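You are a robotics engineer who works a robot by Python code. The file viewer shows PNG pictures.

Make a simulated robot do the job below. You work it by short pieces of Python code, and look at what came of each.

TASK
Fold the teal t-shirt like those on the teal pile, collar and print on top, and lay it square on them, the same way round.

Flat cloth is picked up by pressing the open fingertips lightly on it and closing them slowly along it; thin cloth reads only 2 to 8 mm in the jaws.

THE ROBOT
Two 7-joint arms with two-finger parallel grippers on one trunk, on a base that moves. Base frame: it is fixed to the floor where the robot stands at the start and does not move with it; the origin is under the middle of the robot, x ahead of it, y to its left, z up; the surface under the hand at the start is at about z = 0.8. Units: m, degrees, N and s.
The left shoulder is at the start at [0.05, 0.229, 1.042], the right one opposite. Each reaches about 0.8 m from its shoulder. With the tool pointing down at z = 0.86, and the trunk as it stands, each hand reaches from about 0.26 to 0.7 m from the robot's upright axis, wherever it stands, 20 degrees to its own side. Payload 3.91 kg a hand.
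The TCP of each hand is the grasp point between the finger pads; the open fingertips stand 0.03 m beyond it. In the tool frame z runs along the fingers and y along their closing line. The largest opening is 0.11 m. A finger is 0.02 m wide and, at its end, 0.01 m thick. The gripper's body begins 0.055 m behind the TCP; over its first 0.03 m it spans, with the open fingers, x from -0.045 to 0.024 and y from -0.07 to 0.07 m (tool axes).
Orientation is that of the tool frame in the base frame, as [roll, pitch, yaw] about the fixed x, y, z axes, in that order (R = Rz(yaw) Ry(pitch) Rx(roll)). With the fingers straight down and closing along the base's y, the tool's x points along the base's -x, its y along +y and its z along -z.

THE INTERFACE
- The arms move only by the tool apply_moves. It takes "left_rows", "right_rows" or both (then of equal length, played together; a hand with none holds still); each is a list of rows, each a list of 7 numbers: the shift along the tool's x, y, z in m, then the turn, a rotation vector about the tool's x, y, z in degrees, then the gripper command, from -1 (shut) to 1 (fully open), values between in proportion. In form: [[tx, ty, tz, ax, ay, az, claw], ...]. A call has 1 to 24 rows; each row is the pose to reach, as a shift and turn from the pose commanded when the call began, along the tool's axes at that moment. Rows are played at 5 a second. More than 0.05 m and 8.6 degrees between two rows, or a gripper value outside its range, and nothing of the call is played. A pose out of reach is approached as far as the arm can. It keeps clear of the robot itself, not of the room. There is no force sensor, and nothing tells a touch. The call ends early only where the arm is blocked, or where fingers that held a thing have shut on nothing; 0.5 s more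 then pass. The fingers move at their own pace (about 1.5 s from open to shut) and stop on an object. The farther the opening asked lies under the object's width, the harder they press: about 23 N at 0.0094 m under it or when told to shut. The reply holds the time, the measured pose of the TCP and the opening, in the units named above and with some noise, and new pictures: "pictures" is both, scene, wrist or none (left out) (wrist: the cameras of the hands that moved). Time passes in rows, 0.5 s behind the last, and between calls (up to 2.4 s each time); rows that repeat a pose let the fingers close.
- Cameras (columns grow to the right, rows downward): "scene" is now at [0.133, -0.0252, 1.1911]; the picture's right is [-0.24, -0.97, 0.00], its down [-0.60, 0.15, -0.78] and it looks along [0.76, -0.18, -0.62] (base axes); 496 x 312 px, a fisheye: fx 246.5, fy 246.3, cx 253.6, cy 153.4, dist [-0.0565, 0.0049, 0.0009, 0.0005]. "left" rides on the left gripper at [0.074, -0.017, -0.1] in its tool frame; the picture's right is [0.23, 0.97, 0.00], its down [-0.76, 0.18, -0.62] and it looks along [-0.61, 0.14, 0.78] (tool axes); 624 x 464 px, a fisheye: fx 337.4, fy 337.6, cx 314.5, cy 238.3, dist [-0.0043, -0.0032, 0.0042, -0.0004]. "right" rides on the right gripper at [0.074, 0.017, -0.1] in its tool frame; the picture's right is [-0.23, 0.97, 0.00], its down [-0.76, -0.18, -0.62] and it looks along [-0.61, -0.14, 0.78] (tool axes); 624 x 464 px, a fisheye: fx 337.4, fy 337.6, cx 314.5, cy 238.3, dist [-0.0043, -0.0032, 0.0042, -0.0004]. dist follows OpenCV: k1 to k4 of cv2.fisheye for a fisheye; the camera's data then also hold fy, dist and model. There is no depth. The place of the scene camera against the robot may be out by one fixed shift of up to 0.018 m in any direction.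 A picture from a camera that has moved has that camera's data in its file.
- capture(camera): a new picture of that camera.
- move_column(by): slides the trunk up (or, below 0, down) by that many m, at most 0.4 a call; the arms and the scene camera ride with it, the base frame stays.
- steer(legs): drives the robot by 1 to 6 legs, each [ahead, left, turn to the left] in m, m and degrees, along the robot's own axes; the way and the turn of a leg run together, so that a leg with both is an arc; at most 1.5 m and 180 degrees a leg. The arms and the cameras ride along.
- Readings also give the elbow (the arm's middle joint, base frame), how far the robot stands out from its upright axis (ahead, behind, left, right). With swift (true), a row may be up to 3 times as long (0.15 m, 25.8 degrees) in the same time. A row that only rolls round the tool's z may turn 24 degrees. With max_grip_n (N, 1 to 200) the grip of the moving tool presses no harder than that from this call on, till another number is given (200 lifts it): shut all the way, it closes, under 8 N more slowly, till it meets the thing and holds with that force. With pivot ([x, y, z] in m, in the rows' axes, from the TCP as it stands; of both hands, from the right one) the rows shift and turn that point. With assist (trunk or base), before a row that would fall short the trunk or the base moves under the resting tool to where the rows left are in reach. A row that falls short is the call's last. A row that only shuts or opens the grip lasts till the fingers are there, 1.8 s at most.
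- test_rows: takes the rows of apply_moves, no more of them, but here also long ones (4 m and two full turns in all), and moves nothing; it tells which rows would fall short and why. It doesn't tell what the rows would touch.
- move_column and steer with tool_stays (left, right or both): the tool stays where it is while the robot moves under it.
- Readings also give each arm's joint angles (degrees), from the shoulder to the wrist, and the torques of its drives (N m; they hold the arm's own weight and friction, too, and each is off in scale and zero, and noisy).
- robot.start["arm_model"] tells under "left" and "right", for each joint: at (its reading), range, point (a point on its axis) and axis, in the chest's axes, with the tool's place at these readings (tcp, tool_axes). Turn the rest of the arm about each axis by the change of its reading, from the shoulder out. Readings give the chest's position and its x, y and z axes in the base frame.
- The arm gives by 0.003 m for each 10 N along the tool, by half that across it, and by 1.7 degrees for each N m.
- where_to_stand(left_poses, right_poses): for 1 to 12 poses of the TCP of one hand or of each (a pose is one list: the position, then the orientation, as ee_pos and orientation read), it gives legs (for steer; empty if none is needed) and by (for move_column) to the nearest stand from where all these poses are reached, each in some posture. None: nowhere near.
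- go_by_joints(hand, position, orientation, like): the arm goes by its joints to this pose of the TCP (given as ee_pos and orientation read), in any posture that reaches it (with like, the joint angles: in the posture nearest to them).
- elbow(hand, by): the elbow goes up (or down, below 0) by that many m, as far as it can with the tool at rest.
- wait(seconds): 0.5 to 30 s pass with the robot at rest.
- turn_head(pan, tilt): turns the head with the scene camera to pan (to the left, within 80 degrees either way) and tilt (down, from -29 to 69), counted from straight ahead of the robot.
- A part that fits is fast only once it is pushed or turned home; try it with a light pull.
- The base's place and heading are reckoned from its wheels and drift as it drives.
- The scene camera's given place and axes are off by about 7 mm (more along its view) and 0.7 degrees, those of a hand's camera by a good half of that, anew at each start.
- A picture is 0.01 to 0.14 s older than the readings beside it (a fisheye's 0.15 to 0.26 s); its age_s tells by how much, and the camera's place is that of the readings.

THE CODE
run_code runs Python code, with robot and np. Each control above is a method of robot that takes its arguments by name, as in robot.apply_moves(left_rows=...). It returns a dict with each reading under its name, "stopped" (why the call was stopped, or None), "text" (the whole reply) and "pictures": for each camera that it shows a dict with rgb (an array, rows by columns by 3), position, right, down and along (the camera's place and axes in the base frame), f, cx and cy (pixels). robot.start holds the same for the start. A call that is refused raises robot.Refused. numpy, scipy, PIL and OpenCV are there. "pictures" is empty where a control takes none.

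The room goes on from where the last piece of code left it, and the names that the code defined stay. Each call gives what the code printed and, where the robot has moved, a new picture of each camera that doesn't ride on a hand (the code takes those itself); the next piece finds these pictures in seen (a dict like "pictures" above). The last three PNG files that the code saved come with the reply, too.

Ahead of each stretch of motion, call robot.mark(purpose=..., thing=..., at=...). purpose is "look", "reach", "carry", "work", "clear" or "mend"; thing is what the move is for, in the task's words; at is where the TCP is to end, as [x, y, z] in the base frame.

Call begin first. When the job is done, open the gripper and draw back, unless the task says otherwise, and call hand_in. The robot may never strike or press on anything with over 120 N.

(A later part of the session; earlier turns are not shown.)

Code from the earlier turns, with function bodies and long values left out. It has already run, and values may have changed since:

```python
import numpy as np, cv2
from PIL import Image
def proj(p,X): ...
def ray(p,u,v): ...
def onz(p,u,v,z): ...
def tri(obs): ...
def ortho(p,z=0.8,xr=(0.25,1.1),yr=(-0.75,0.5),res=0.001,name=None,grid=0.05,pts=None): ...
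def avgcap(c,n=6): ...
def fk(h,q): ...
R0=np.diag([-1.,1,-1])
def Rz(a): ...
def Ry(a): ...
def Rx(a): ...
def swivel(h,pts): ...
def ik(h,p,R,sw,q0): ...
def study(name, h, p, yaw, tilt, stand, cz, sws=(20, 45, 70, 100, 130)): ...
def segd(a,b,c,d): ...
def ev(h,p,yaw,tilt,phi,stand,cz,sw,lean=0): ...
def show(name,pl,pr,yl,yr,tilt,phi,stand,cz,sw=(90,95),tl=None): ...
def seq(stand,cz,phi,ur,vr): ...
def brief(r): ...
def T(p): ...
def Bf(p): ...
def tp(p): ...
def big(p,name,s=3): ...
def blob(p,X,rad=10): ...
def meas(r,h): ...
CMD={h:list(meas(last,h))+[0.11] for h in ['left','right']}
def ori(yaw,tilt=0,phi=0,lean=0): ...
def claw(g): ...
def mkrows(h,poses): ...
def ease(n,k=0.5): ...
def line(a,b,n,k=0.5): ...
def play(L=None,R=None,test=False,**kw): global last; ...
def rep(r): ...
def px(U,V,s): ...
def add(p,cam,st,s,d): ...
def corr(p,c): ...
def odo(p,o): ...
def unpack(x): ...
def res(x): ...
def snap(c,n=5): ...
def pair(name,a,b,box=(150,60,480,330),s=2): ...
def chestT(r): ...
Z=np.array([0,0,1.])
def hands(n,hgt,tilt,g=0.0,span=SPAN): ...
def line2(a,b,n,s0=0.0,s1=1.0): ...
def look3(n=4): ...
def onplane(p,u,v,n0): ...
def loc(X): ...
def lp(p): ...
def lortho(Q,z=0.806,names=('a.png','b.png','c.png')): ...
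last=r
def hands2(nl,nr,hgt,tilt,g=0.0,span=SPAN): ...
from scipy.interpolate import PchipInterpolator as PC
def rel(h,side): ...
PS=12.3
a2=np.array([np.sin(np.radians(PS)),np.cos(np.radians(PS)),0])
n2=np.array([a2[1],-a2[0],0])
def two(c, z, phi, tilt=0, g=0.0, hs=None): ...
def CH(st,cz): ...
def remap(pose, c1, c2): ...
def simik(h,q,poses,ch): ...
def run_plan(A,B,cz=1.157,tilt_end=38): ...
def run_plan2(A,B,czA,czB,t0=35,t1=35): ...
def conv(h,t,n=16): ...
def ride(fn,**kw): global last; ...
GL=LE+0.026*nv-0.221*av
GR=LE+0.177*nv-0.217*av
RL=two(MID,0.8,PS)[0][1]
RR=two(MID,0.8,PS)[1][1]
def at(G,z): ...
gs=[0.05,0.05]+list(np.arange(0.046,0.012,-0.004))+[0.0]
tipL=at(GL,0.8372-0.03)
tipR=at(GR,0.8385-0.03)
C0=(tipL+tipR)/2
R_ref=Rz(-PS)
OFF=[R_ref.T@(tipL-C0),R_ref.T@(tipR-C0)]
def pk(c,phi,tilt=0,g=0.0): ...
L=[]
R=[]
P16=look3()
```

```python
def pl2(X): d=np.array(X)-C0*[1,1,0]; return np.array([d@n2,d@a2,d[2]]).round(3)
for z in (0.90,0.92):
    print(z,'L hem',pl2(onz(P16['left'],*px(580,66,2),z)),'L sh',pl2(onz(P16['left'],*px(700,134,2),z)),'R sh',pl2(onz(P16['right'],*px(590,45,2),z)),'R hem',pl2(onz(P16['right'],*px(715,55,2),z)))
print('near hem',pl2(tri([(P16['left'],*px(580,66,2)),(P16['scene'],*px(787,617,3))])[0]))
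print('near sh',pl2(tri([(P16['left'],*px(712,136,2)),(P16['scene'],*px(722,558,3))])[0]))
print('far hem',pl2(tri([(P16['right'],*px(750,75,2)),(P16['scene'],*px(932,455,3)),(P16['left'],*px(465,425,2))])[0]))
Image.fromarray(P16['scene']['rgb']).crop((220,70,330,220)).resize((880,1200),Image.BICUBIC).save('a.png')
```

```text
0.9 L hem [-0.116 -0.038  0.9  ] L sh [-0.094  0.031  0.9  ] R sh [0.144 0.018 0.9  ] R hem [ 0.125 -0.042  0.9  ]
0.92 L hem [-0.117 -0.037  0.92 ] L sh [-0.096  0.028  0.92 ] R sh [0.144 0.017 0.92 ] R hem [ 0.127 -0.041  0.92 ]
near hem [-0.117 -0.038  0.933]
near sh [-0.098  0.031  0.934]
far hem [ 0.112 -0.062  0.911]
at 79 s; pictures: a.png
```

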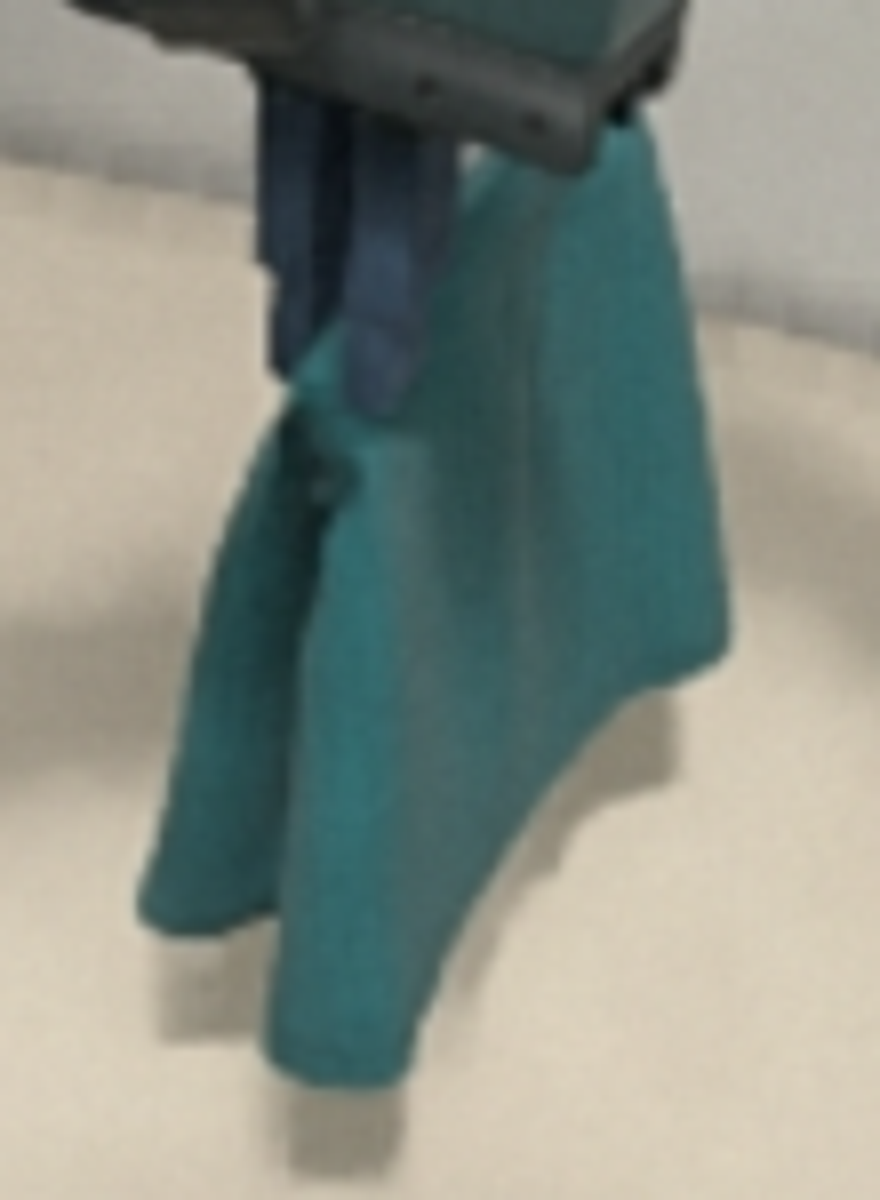

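```python
robot.mark(purpose='mend',thing='teal t-shirt, spread it flat again because its sides flared',at=list(Bf(at(GL,0.85))))
ride(robot.move_column,by=-0.095)
def tips():
    return (CMD['left'][0]+0.03*CMD['left'][1][:,2]+CMD['right'][0]+0.03*CMD['right'][1][:,2])/2
print(pl2(tips()))
def go_pk(wps,n,k=0.5,phi=None,**kw):
    # wps: (offset along the shirt, tip height)
    c=pl2(tips()); W=np.array([[c[1],c[2]]]+wps); d=np.r_[0,np.cumsum(np.linalg.norm(np.diff(W,axis=0),axis=1))]; f=PC(d/d[-1],W)
    L=[];R=[]
    for s in ease(n,k):
        a_,z_=f(s); a,b=pk(C0*[1,1,0]+a_*a2+z_*Z,PS); L.append(a); R.append(b)
    return play(L,R,**kw)
go_pk([[-0.012,1.026],[-0.045,1.016]],6)
def look4():
    Q={c:snap(c,4) for c in ['scene','left','right']}
    pair('a.png',Q['left'],Q['right'],(120,0,520,320),2)
    Image.fromarray(Q['scene']['rgb']).crop((160,70,400,260)).resize((1200,950),Image.BICUBIC).save('b.png'); return Q
P17=look4()
```

```text
stopped: None t 80.6 chest [0.1315, -0.1726, 1.1704]
left [ 0.5868 -0.0179  1.0681] dp [-0.3 -0.6  0.8] dR [ 0.3 -0.1 -0.4] gap 0.0072 elbow [0.402 0.212 1.203] 
   q [95.4, 6.3, -80.9, 82.5, 93.9, -100.5, 42.5] tau [13.17, 0.17, 5.24, 0.24, -0.1, 0.12, 0.02]
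right [ 0.7357 -0.0402  1.071 ] dp [-0.9 -0.6  2.4] dR [ 0.5 -0.1  0. ] gap 0.005 elbow [ 0.591 -0.305  1.24 ] 
   q [103.9, 18.1, -98.1, 61.9, -76.5, 92.6, 77.2] tau [16.47, 1.04, 7.59, -0.32, -0.17, -0.26, 0.01]
stand [ 0.159 -0.147  1.17 ] 21.8
[-0.    -0.     1.038]
stopped: None t 82.4 chest [0.1317, -0.1725, 1.1703]
left [ 0.5774 -0.0616  1.0455] dp [-0.3 -0.5  0.1] dR [ 0.3  0.  -0.4] gap 0.0072 elbow [0.414 0.186 1.191] 
   q [93.3, 1.0, -82.1, 82.9, 92.2, -98.6, 47.8] tau [12.79, 0.17, 5.34, 0.56, 0.01, 0.01, 0.01]
right [ 0.7267 -0.0839  1.0482] dp [-0.3 -0.5  1.5] dR [ 0.5 -0.1 -0. ] gap 0.005 elbow [ 0.595 -0.356  1.232] 
   q [103.1, 27.7, -99.0, 74.6, -78.0, 89.9, 80.1] tau [16.63, 0.54, 8.8, -0.37, -0.08, 0.02, -0.01]
at 83 s; pictures: scene, a.png, b.png
```

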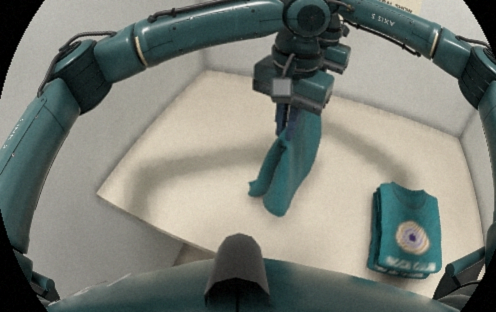

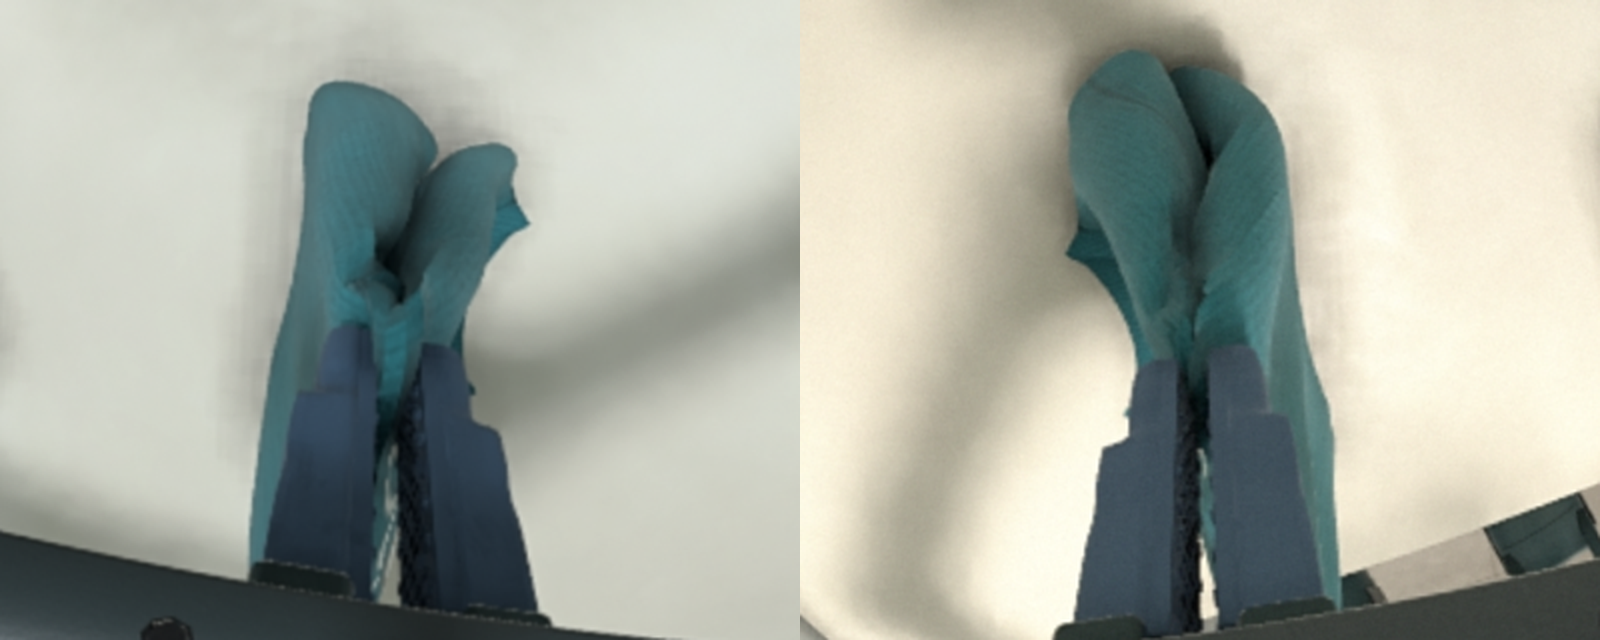

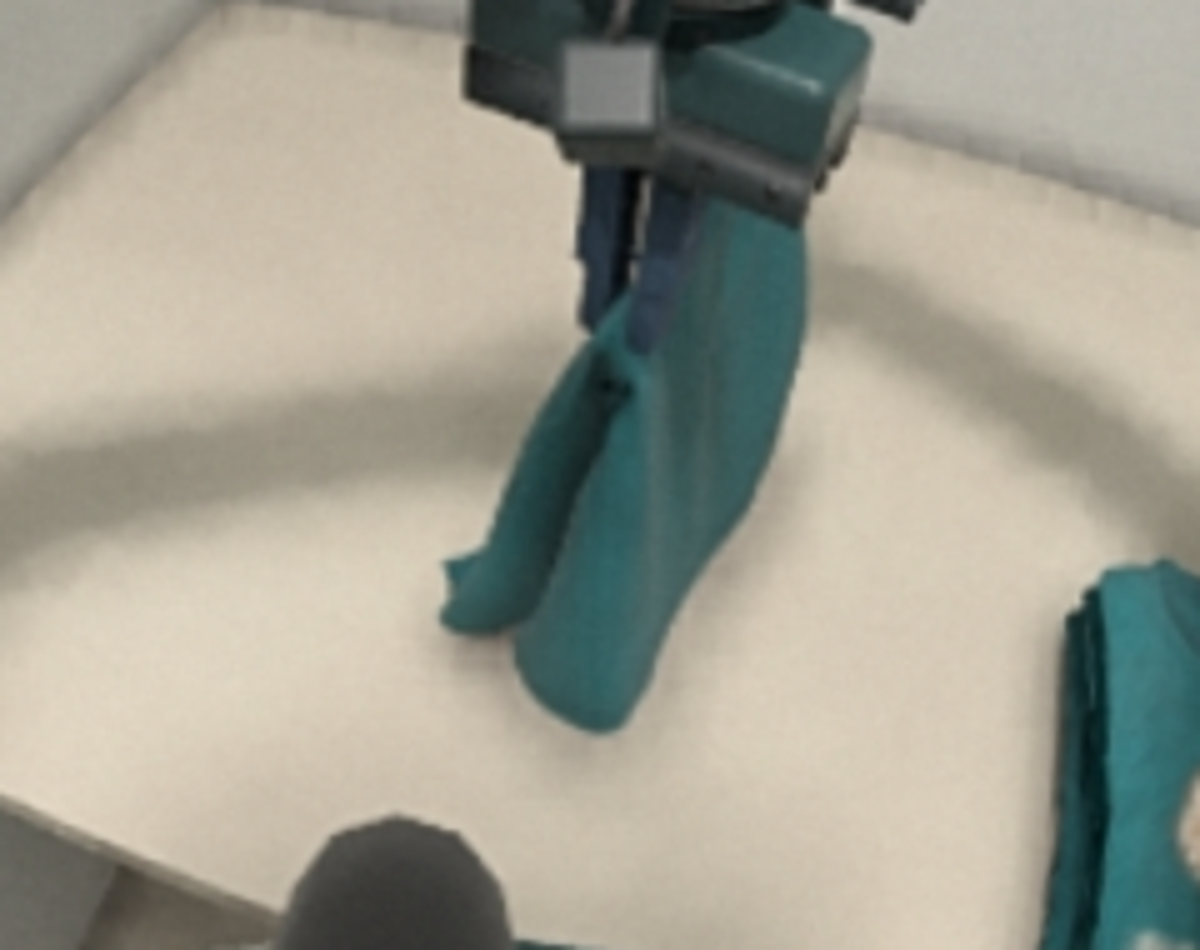

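```python
go_pk([[0.0,1.017],[0.035,1.010]],8)
P18=look4()
```

```text
stopped: None t 85.4 chest [0.1316, -0.1727, 1.1703]
left [0.5947 0.0167 1.0398] dp [ 0.  -0.3  0.5] dR [ 0.3 -0.1 -0.3] gap 0.0072 elbow [0.393 0.234 1.184] 
   q [91.9, 10.7, -81.7, 83.4, 90.7, -99.0, 38.5] tau [14.07, -0.63, 5.32, 0.09, 0.05, -0.07, 0.05]
right [ 0.7439 -0.006   1.0423] dp [-0.1 -0.8  1.6] dR [ 0.5 -0.  -0. ] gap 0.005 elbow [ 0.587 -0.264  1.222] 
   q [100.2, 10.7, -98.4, 51.8, -77.9, 90.7, 74.6] tau [17.47, 0.28, 7.07, -0.63, -0.13, -0.08, -0.08]
at 86 s; pictures: scene, a.png, b.png
```

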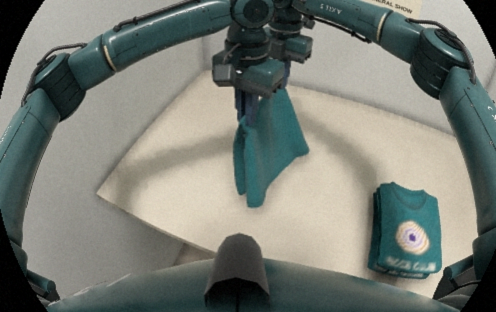

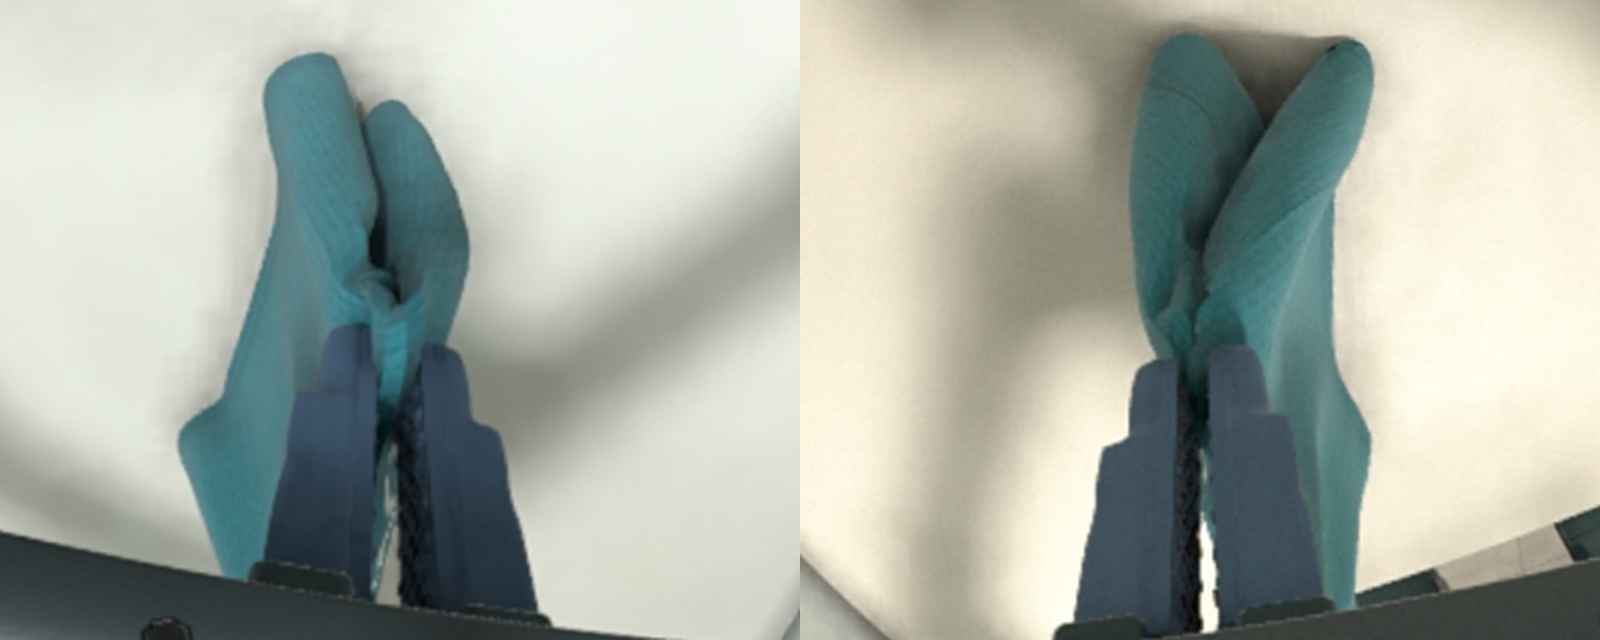

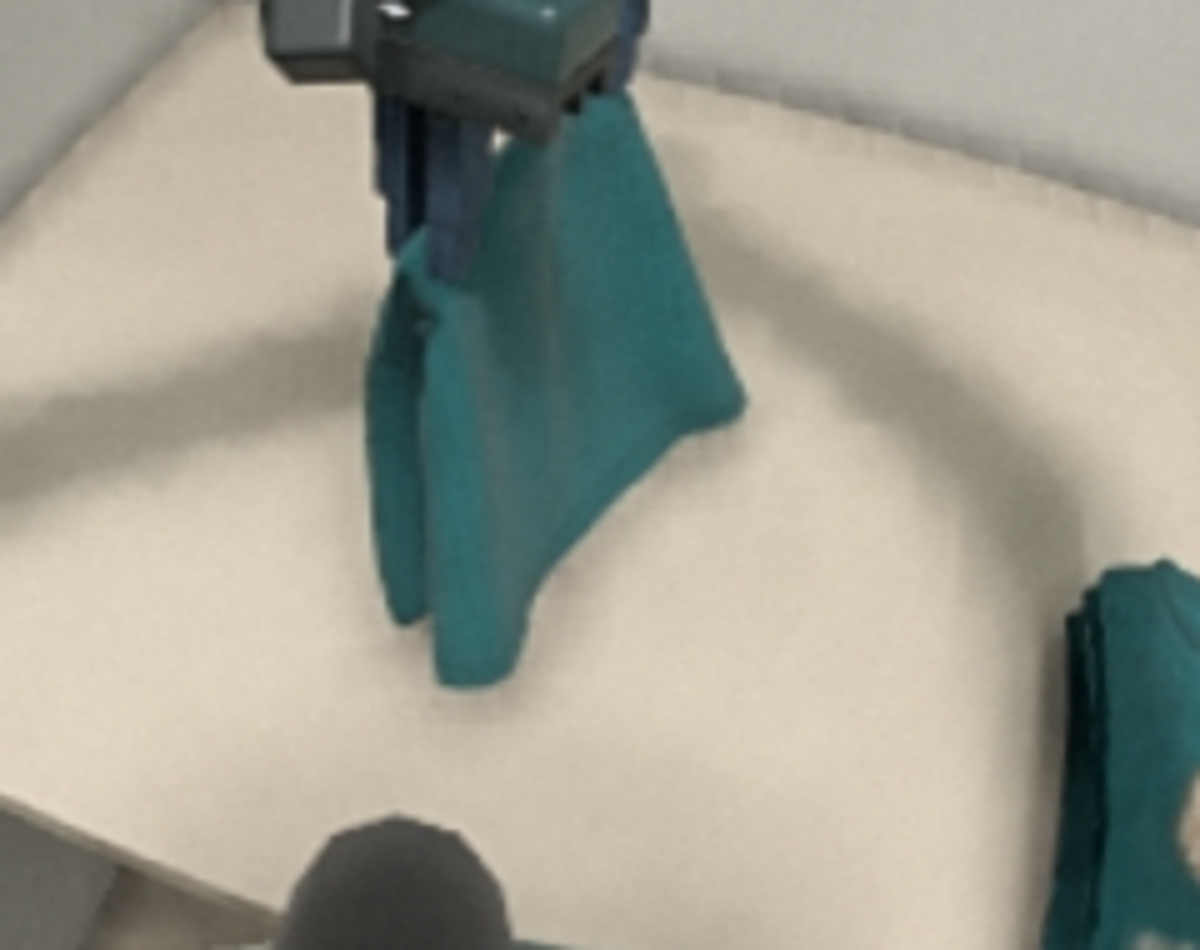

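```python
go_pk([[0.055,1.001],[0.075,0.990]],5)
P19=look4()
Image.open('b.png').save('c.png')
go_pk([[0.02,0.990],[-0.045,0.988]],10)
P20=look4()
```

```text
stopped: None t 87.5 chest [0.1315, -0.1726, 1.1744]
left [0.6029 0.0555 1.0193] dp [-0.3 -0.6 -0. ] dR [ 0.2 -0.  -0.3] gap 0.0072 elbow [0.381 0.255 1.175] 
   q [89.6, 15.2, -83.0, 82.9, 88.6, -96.9, 33.2] tau [14.16, -0.63, 5.36, 0.18, -0.1, 0.1, 0.01]
right [0.7518 0.0331 1.022 ] dp [-0.8 -0.7  1.3] dR [ 0.4  0.  -0. ] gap 0.005 elbow [ 0.57  -0.207  1.207] 
   q [96.6, -0.3, -98.9, 34.8, -78.7, 89.9, 68.6] tau [17.91, 1.08, 4.93, 0.0, -0.19, -0.25, 0.01]
stopped: None t 90.3 chest [0.1315, -0.1726, 1.1711]
left [ 0.5776 -0.0615  1.0176] dp [-0.1 -0.4  0.3] dR [ 0.3  0.  -0.3] gap 0.0072 elbow [0.414 0.188 1.179] 
   q [91.1, 1.5, -84.6, 83.8, 90.3, -95.8, 48.0] tau [12.66, -0.88, 5.59, -0.22, -0.06, 0.01, -0.07]
right [ 0.7269 -0.084   1.0204] dp [-0.1 -0.6  1.7] dR [ 0.5 -0.1 -0. ] gap 0.005 elbow [ 0.597 -0.357  1.219] 
   q [100.5, 28.0, -99.8, 75.6, -79.8, 87.1, 80.6] tau [15.96, -0.15, 8.93, -0.61, -0.11, 0.03, -0.07]
at 91 s; pictures: scene, c.png, a.png, b.png
```

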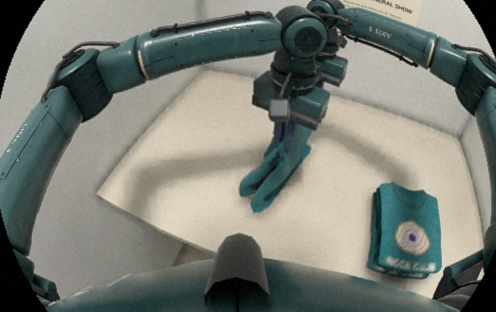

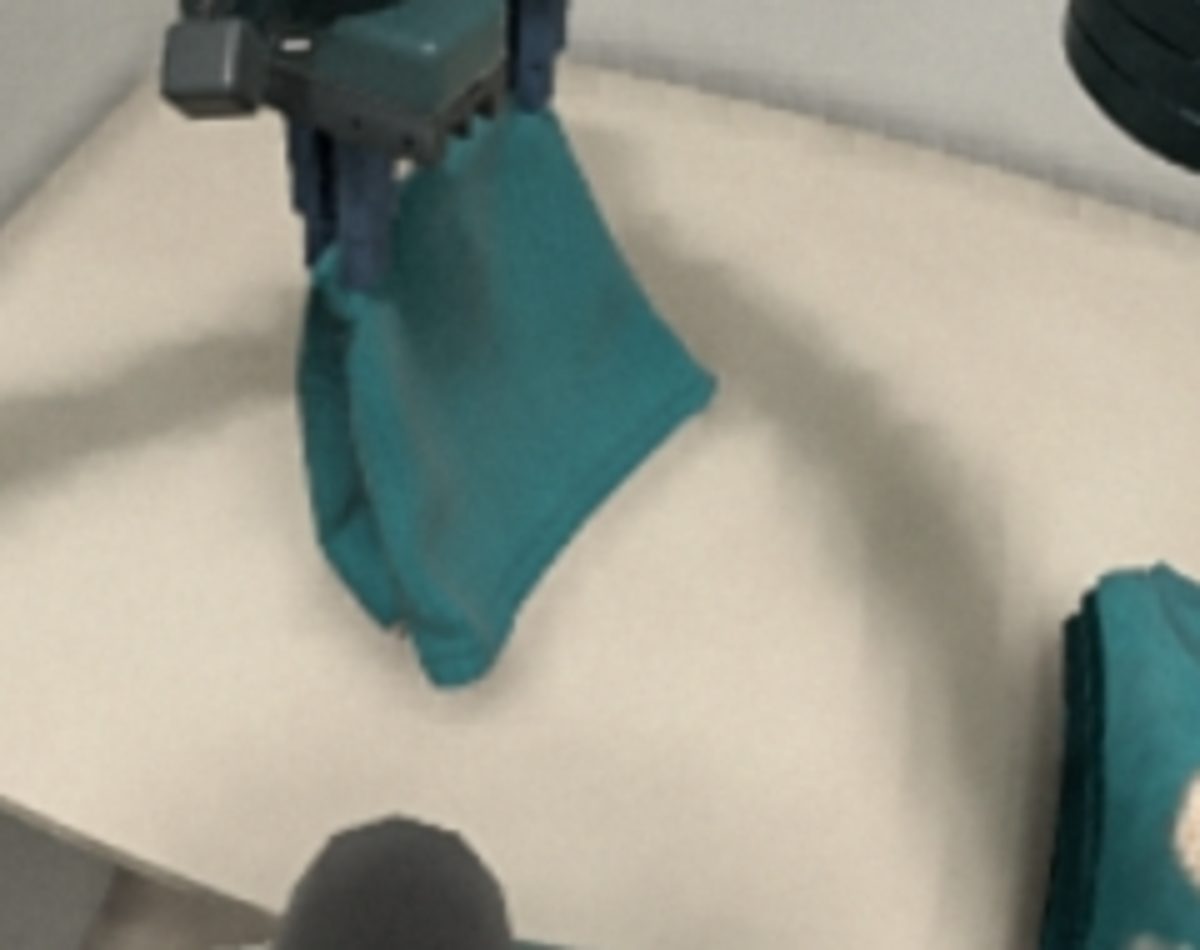

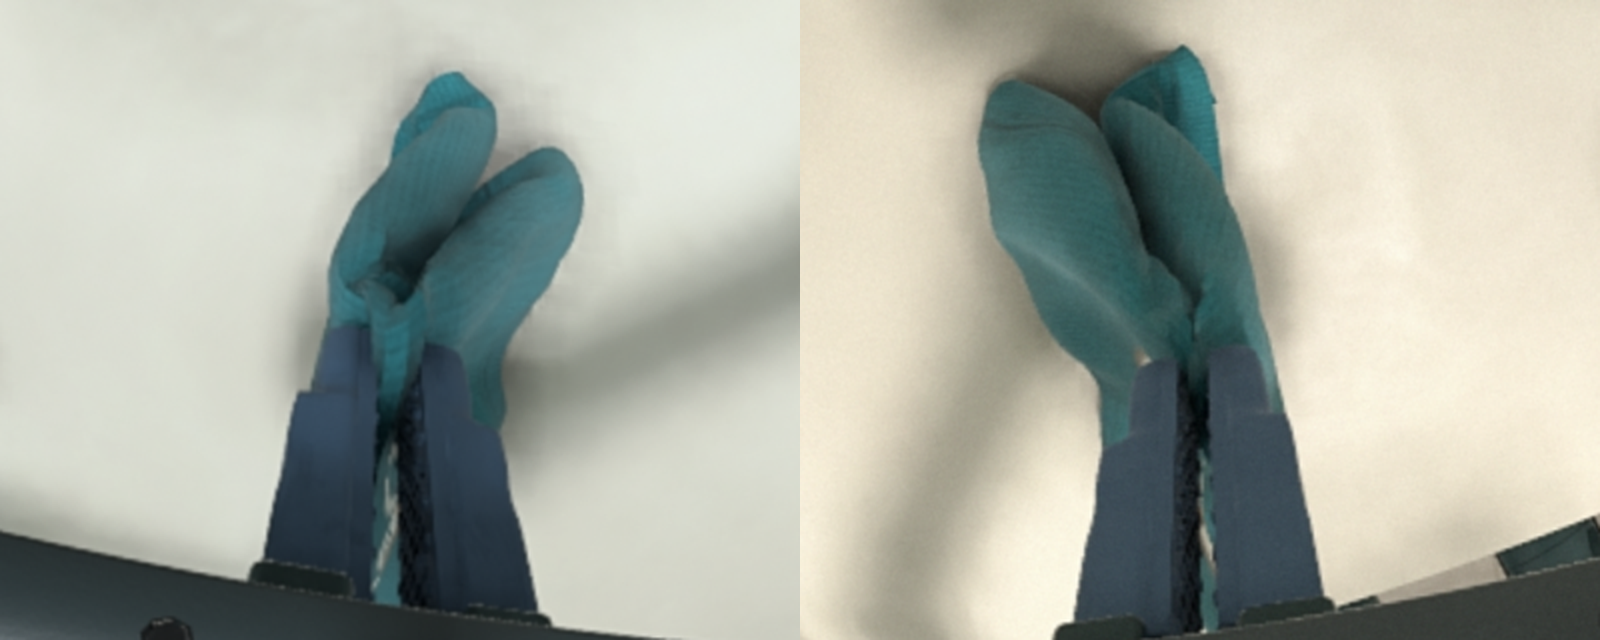

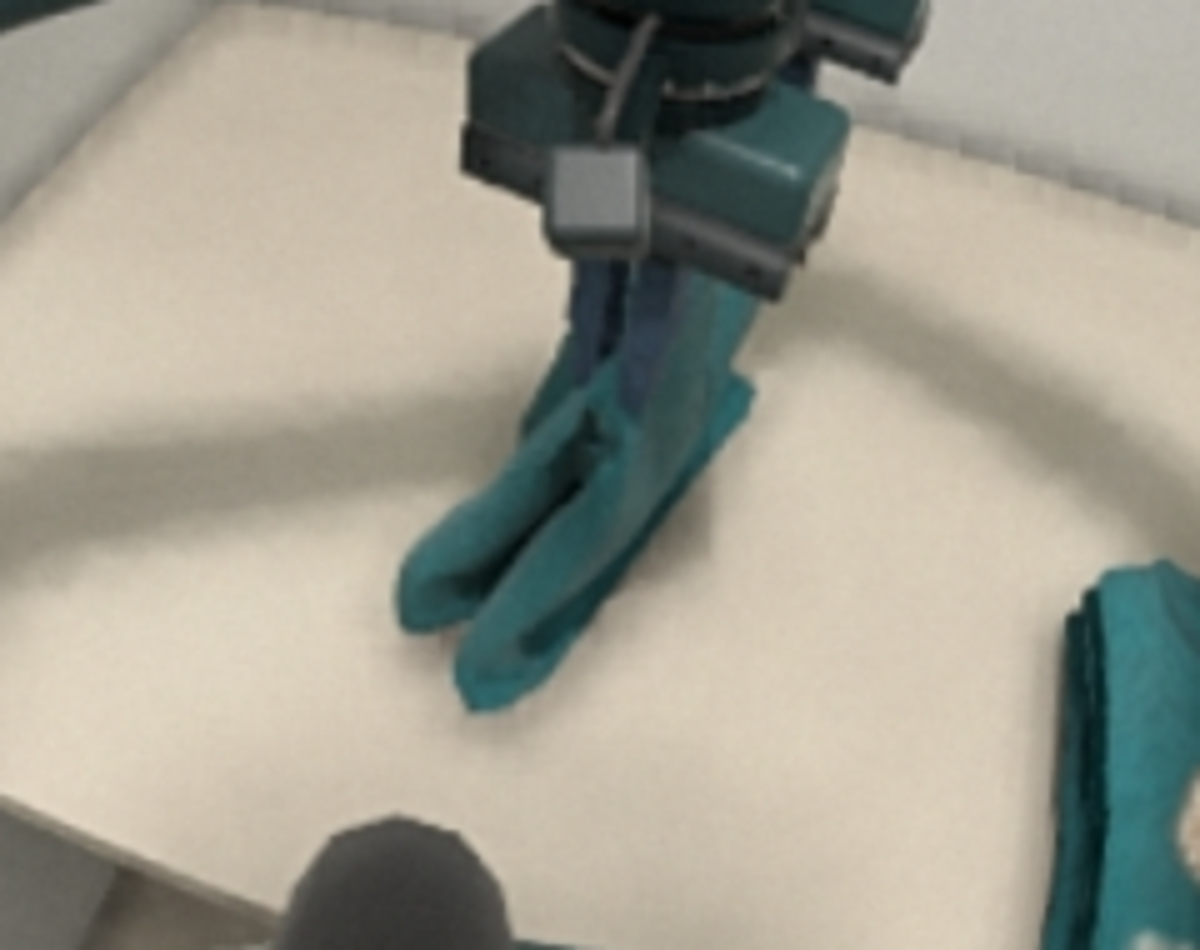

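```python
def pk3(c,phi,tilt=0,inc=0,g=0.0,off=None):
    # inc>0: the right hand's edge is the higher one
    off=OFF if off is None else off
    M=Rz(-phi)@Ry(-inc); out=[]
    for i,yaw in enumerate((0,-180)):
        Rm=Rz(-phi)@Rx(tilt)@Ry(-inc)@Rz(yaw)@R0; tip=np.array(c,float)+M@off[i]
        out.append((tip-0.03*Rm[:,2],Rm,g))
    return out
c_=tips(); c1=C0*[1,1,0]-0.02*a2+1.10*Z
L=[];R=[]
for s in ease(12,0.7):
    a,b=pk3(c_+(c1-c_)*s,PS,0,22*max(0,(s-0.35)/0.65)); L.append(a); R.append(b)
play(L,R,test=True)
play(L,R)
P21=look4()
```

```text
every row is in reach
stopped: None t 93.8 chest [0.1315, -0.1725, 1.1711]
left [ 0.5769 -0.0366  1.0987] dp [-0.7 -1.1 -0.3] dR [ 0.6  0.1 -0.2] gap 0.0072 elbow [0.385 0.244 1.21 ] 
   q [96.5, 12.9, -77.8, 102.2, 80.9, -90.0, 54.7] tau [12.39, -0.16, 5.69, -1.11, -0.3, 0.23, -0.05]
right [ 0.7161 -0.0564  1.1577] dp [ 0.3 -1.   1.1] dR [ 0.1  0.3 -0. ] gap 0.005 elbow [ 0.573 -0.331  1.299] 
   q [116.3, 21.5, -99.1, 79.8, -87.9, 95.4, 89.5] tau [15.23, 0.11, 8.49, -1.61, -0.33, -0.03, -0.1]
at 95 s; pictures: scene, a.png, b.png
```

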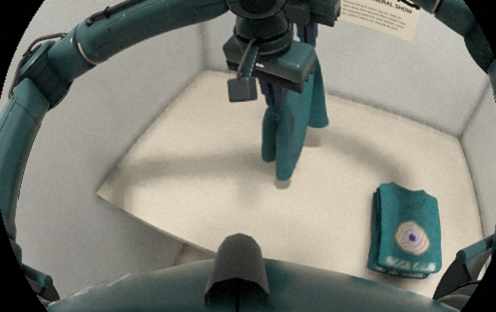

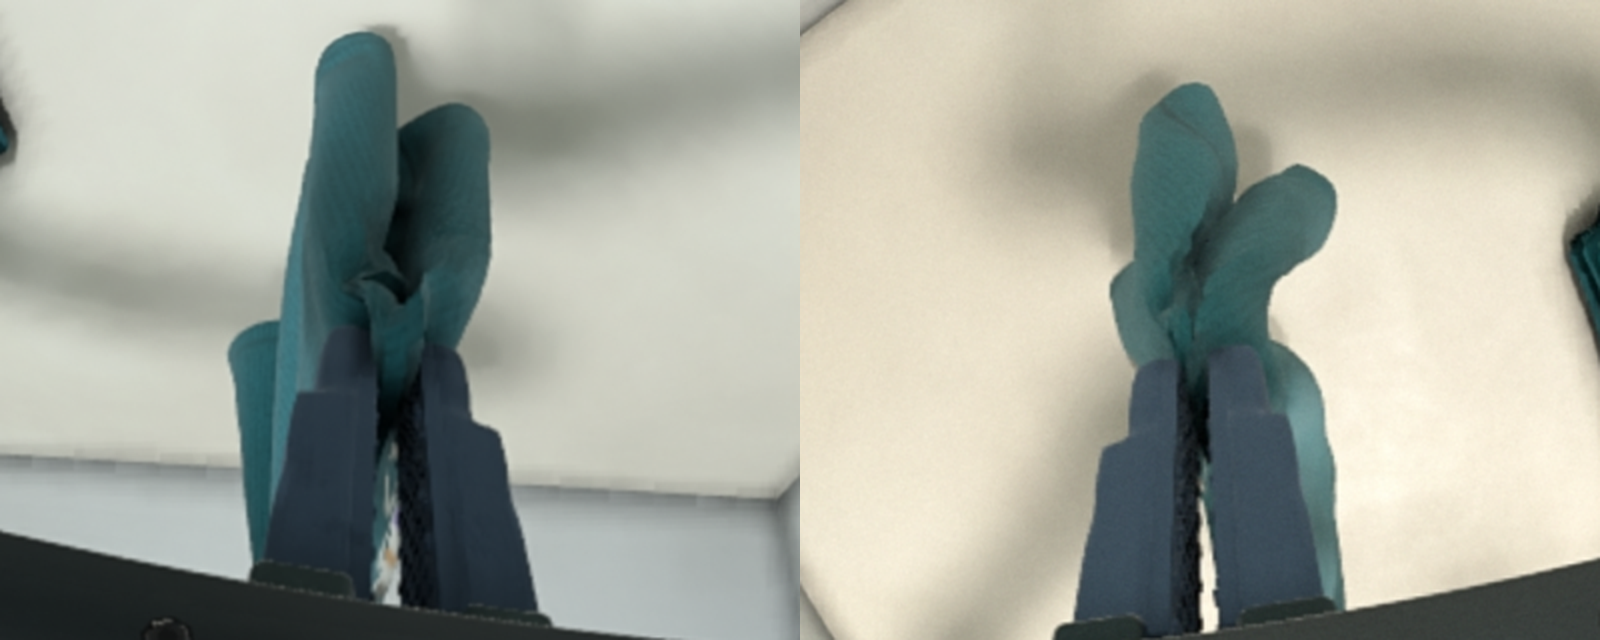

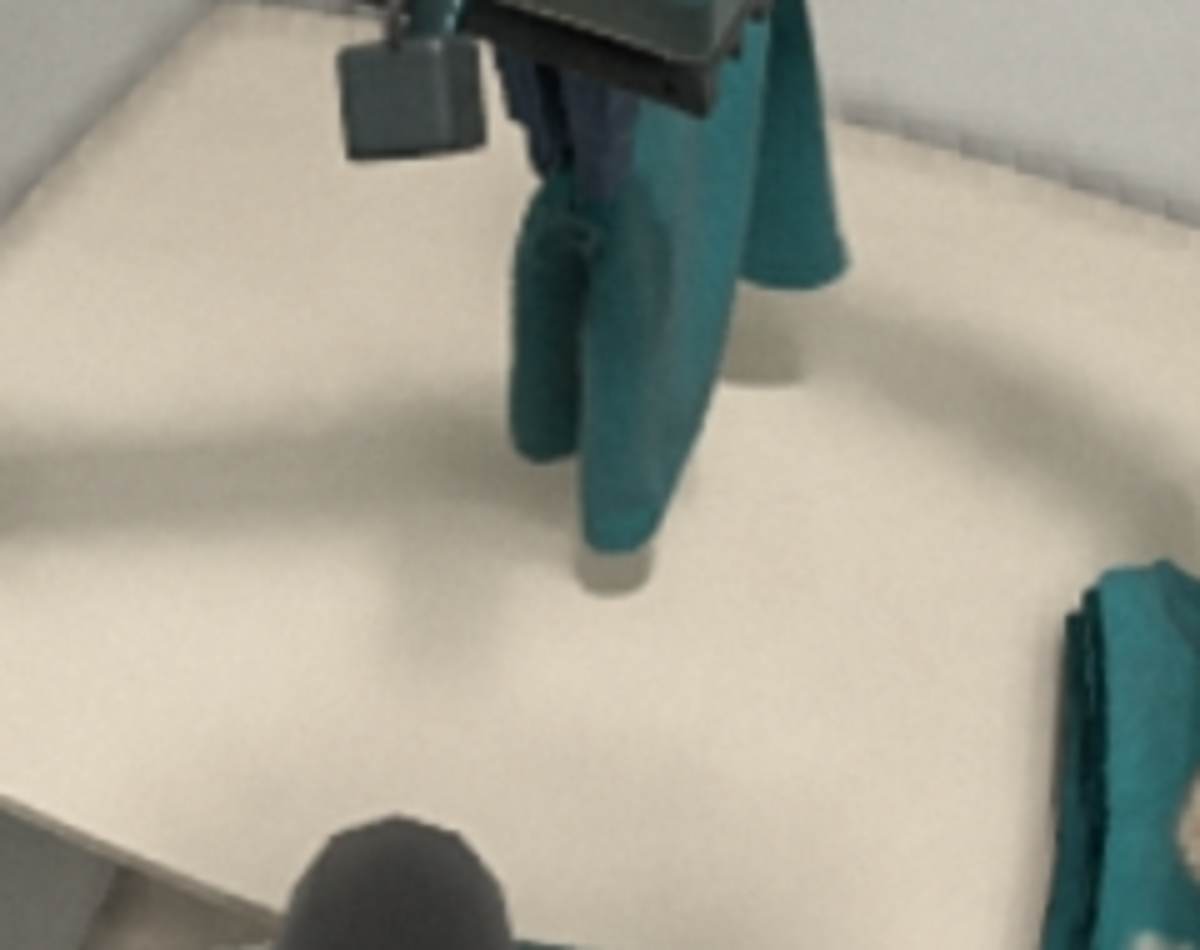

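```python
PH=10.0; a3=np.array([np.sin(np.radians(PH)),np.cos(np.radians(PH)),0]); n3=np.array([a3[1],-a3[0],0])
E0=np.array([0.565,0.01,0])
c_=tips(); cS=E0-0.185*a3+1.035*Z
L1=[];R1=[]
for s in ease(12,0.7):
    c=c_+(cS-c_)*s; c[2]=c_[2]+(cS[2]-c_[2])*s**2
    a,b=pk3(c,PS+(PH-PS)*s,0,22*max(0,1-s/0.7)); L1.append(a); R1.append(b)
W=np.array([[-0.185,1.035],[-0.172,1.015],[-0.135,0.99],[-0.07,0.915],[0.0,0.835]]); d=np.r_[0,np.cumsum(np.linalg.norm(np.diff(W,axis=0),axis=1))]; f=PC(d/d[-1],W)
L2=[];R2=[]
for s in ease(12,0.5):
    a_,z_=f(s); a,b=pk3(E0+a_*a3+z_*Z,PH); L2.append(a); R2.append(b)
play(L1+L2,R1+R2,test=True)
for h,ps in [('left',L1+L2),('right',R1+R2)]:
    for q,E,sw,e in simik(h,last[h+'_joint angles'],ps,chestT(last))[3::4]: print(h,q.round(0),E.round(3),round(sw),round(e,4))
```

```text
every row is in reach
left [ 98.   6. -76. 100.  89. -96.  60.] [0.4   0.212 1.221] 87 0.0
left [  98.   -5.  -77.   95.  100. -102.   69.] [0.419 0.156 1.221] 87 0.0
left [ 96.  -9. -79.  99.  98. -98.  78.] [0.426 0.131 1.208] 88 0.0001
left [ 91.   2. -85. 107.  92. -94.  73.] [0.413 0.189 1.177] 88 0.0
left [ 83.  14. -94. 110.  82. -87.  65.] [0.382 0.249 1.133] 88 0.0
left [ 78.  22. -99. 108.  75. -81.  56.] [0.353 0.281 1.108] 89 0.0
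right [115.  29. -97.  88. -82.  96.  90.] [ 0.577 -0.373  1.287] 101 0.0
right [111.  42. -96. 101. -74.  95.  91.] [ 0.574 -0.437  1.255] 96 0.0
right [109.  51. -97. 114. -76.  92.  95.] [ 0.562 -0.477  1.239] 96 0.0001
right [ 103.   40. -100.  107.  -81.   85.   98.] [ 0.587 -0.42   1.223] 99 0.0
right [  93.   26. -104.   93.  -88.   77.   98.] [ 0.601 -0.343  1.182] 101 0.0
right [  86.   14. -106.   77.  -90.   73.   95.] [ 0.595 -0.282  1.144] 101 0.0
at 95 s; pictures: scene
```

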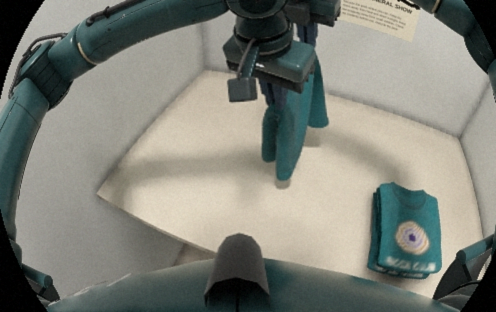

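```python
robot.mark(purpose='mend',thing='teal t-shirt, lay it down to open it again',at=list(Bf(L2[-1][0])))
play(L1+L2,R1+R2)
P22=look3()
```

```text
stopped: None t 99.8 chest [0.1314, -0.1727, 1.1695]
left [0.4891 0.0196 0.865 ] dp [-0.8  1.5  0.6] dR [ 0.4  0.2 -0.1] gap 0.0072 elbow [0.356 0.28  1.116] 
   q [80.4, 21.5, -101.1, 107.8, 76.8, -79.5, 56.6] tau [12.02, -1.42, 5.46, 0.66, 0.03, 0.01, -0.05]
right [0.6396 0.0023 0.8671] dp [-0.5  0.4  1.4] dR [ 0.1 -0.   0.1] gap 0.005 elbow [ 0.595 -0.281  1.147] 
   q [86.8, 14.1, -106.4, 77.0, -89.2, 72.5, 95.0] tau [15.69, 0.64, 8.55, 0.74, -0.17, -0.26, 0.0]
at 100 s; pictures: scene, a.png, b.png, c.png
```

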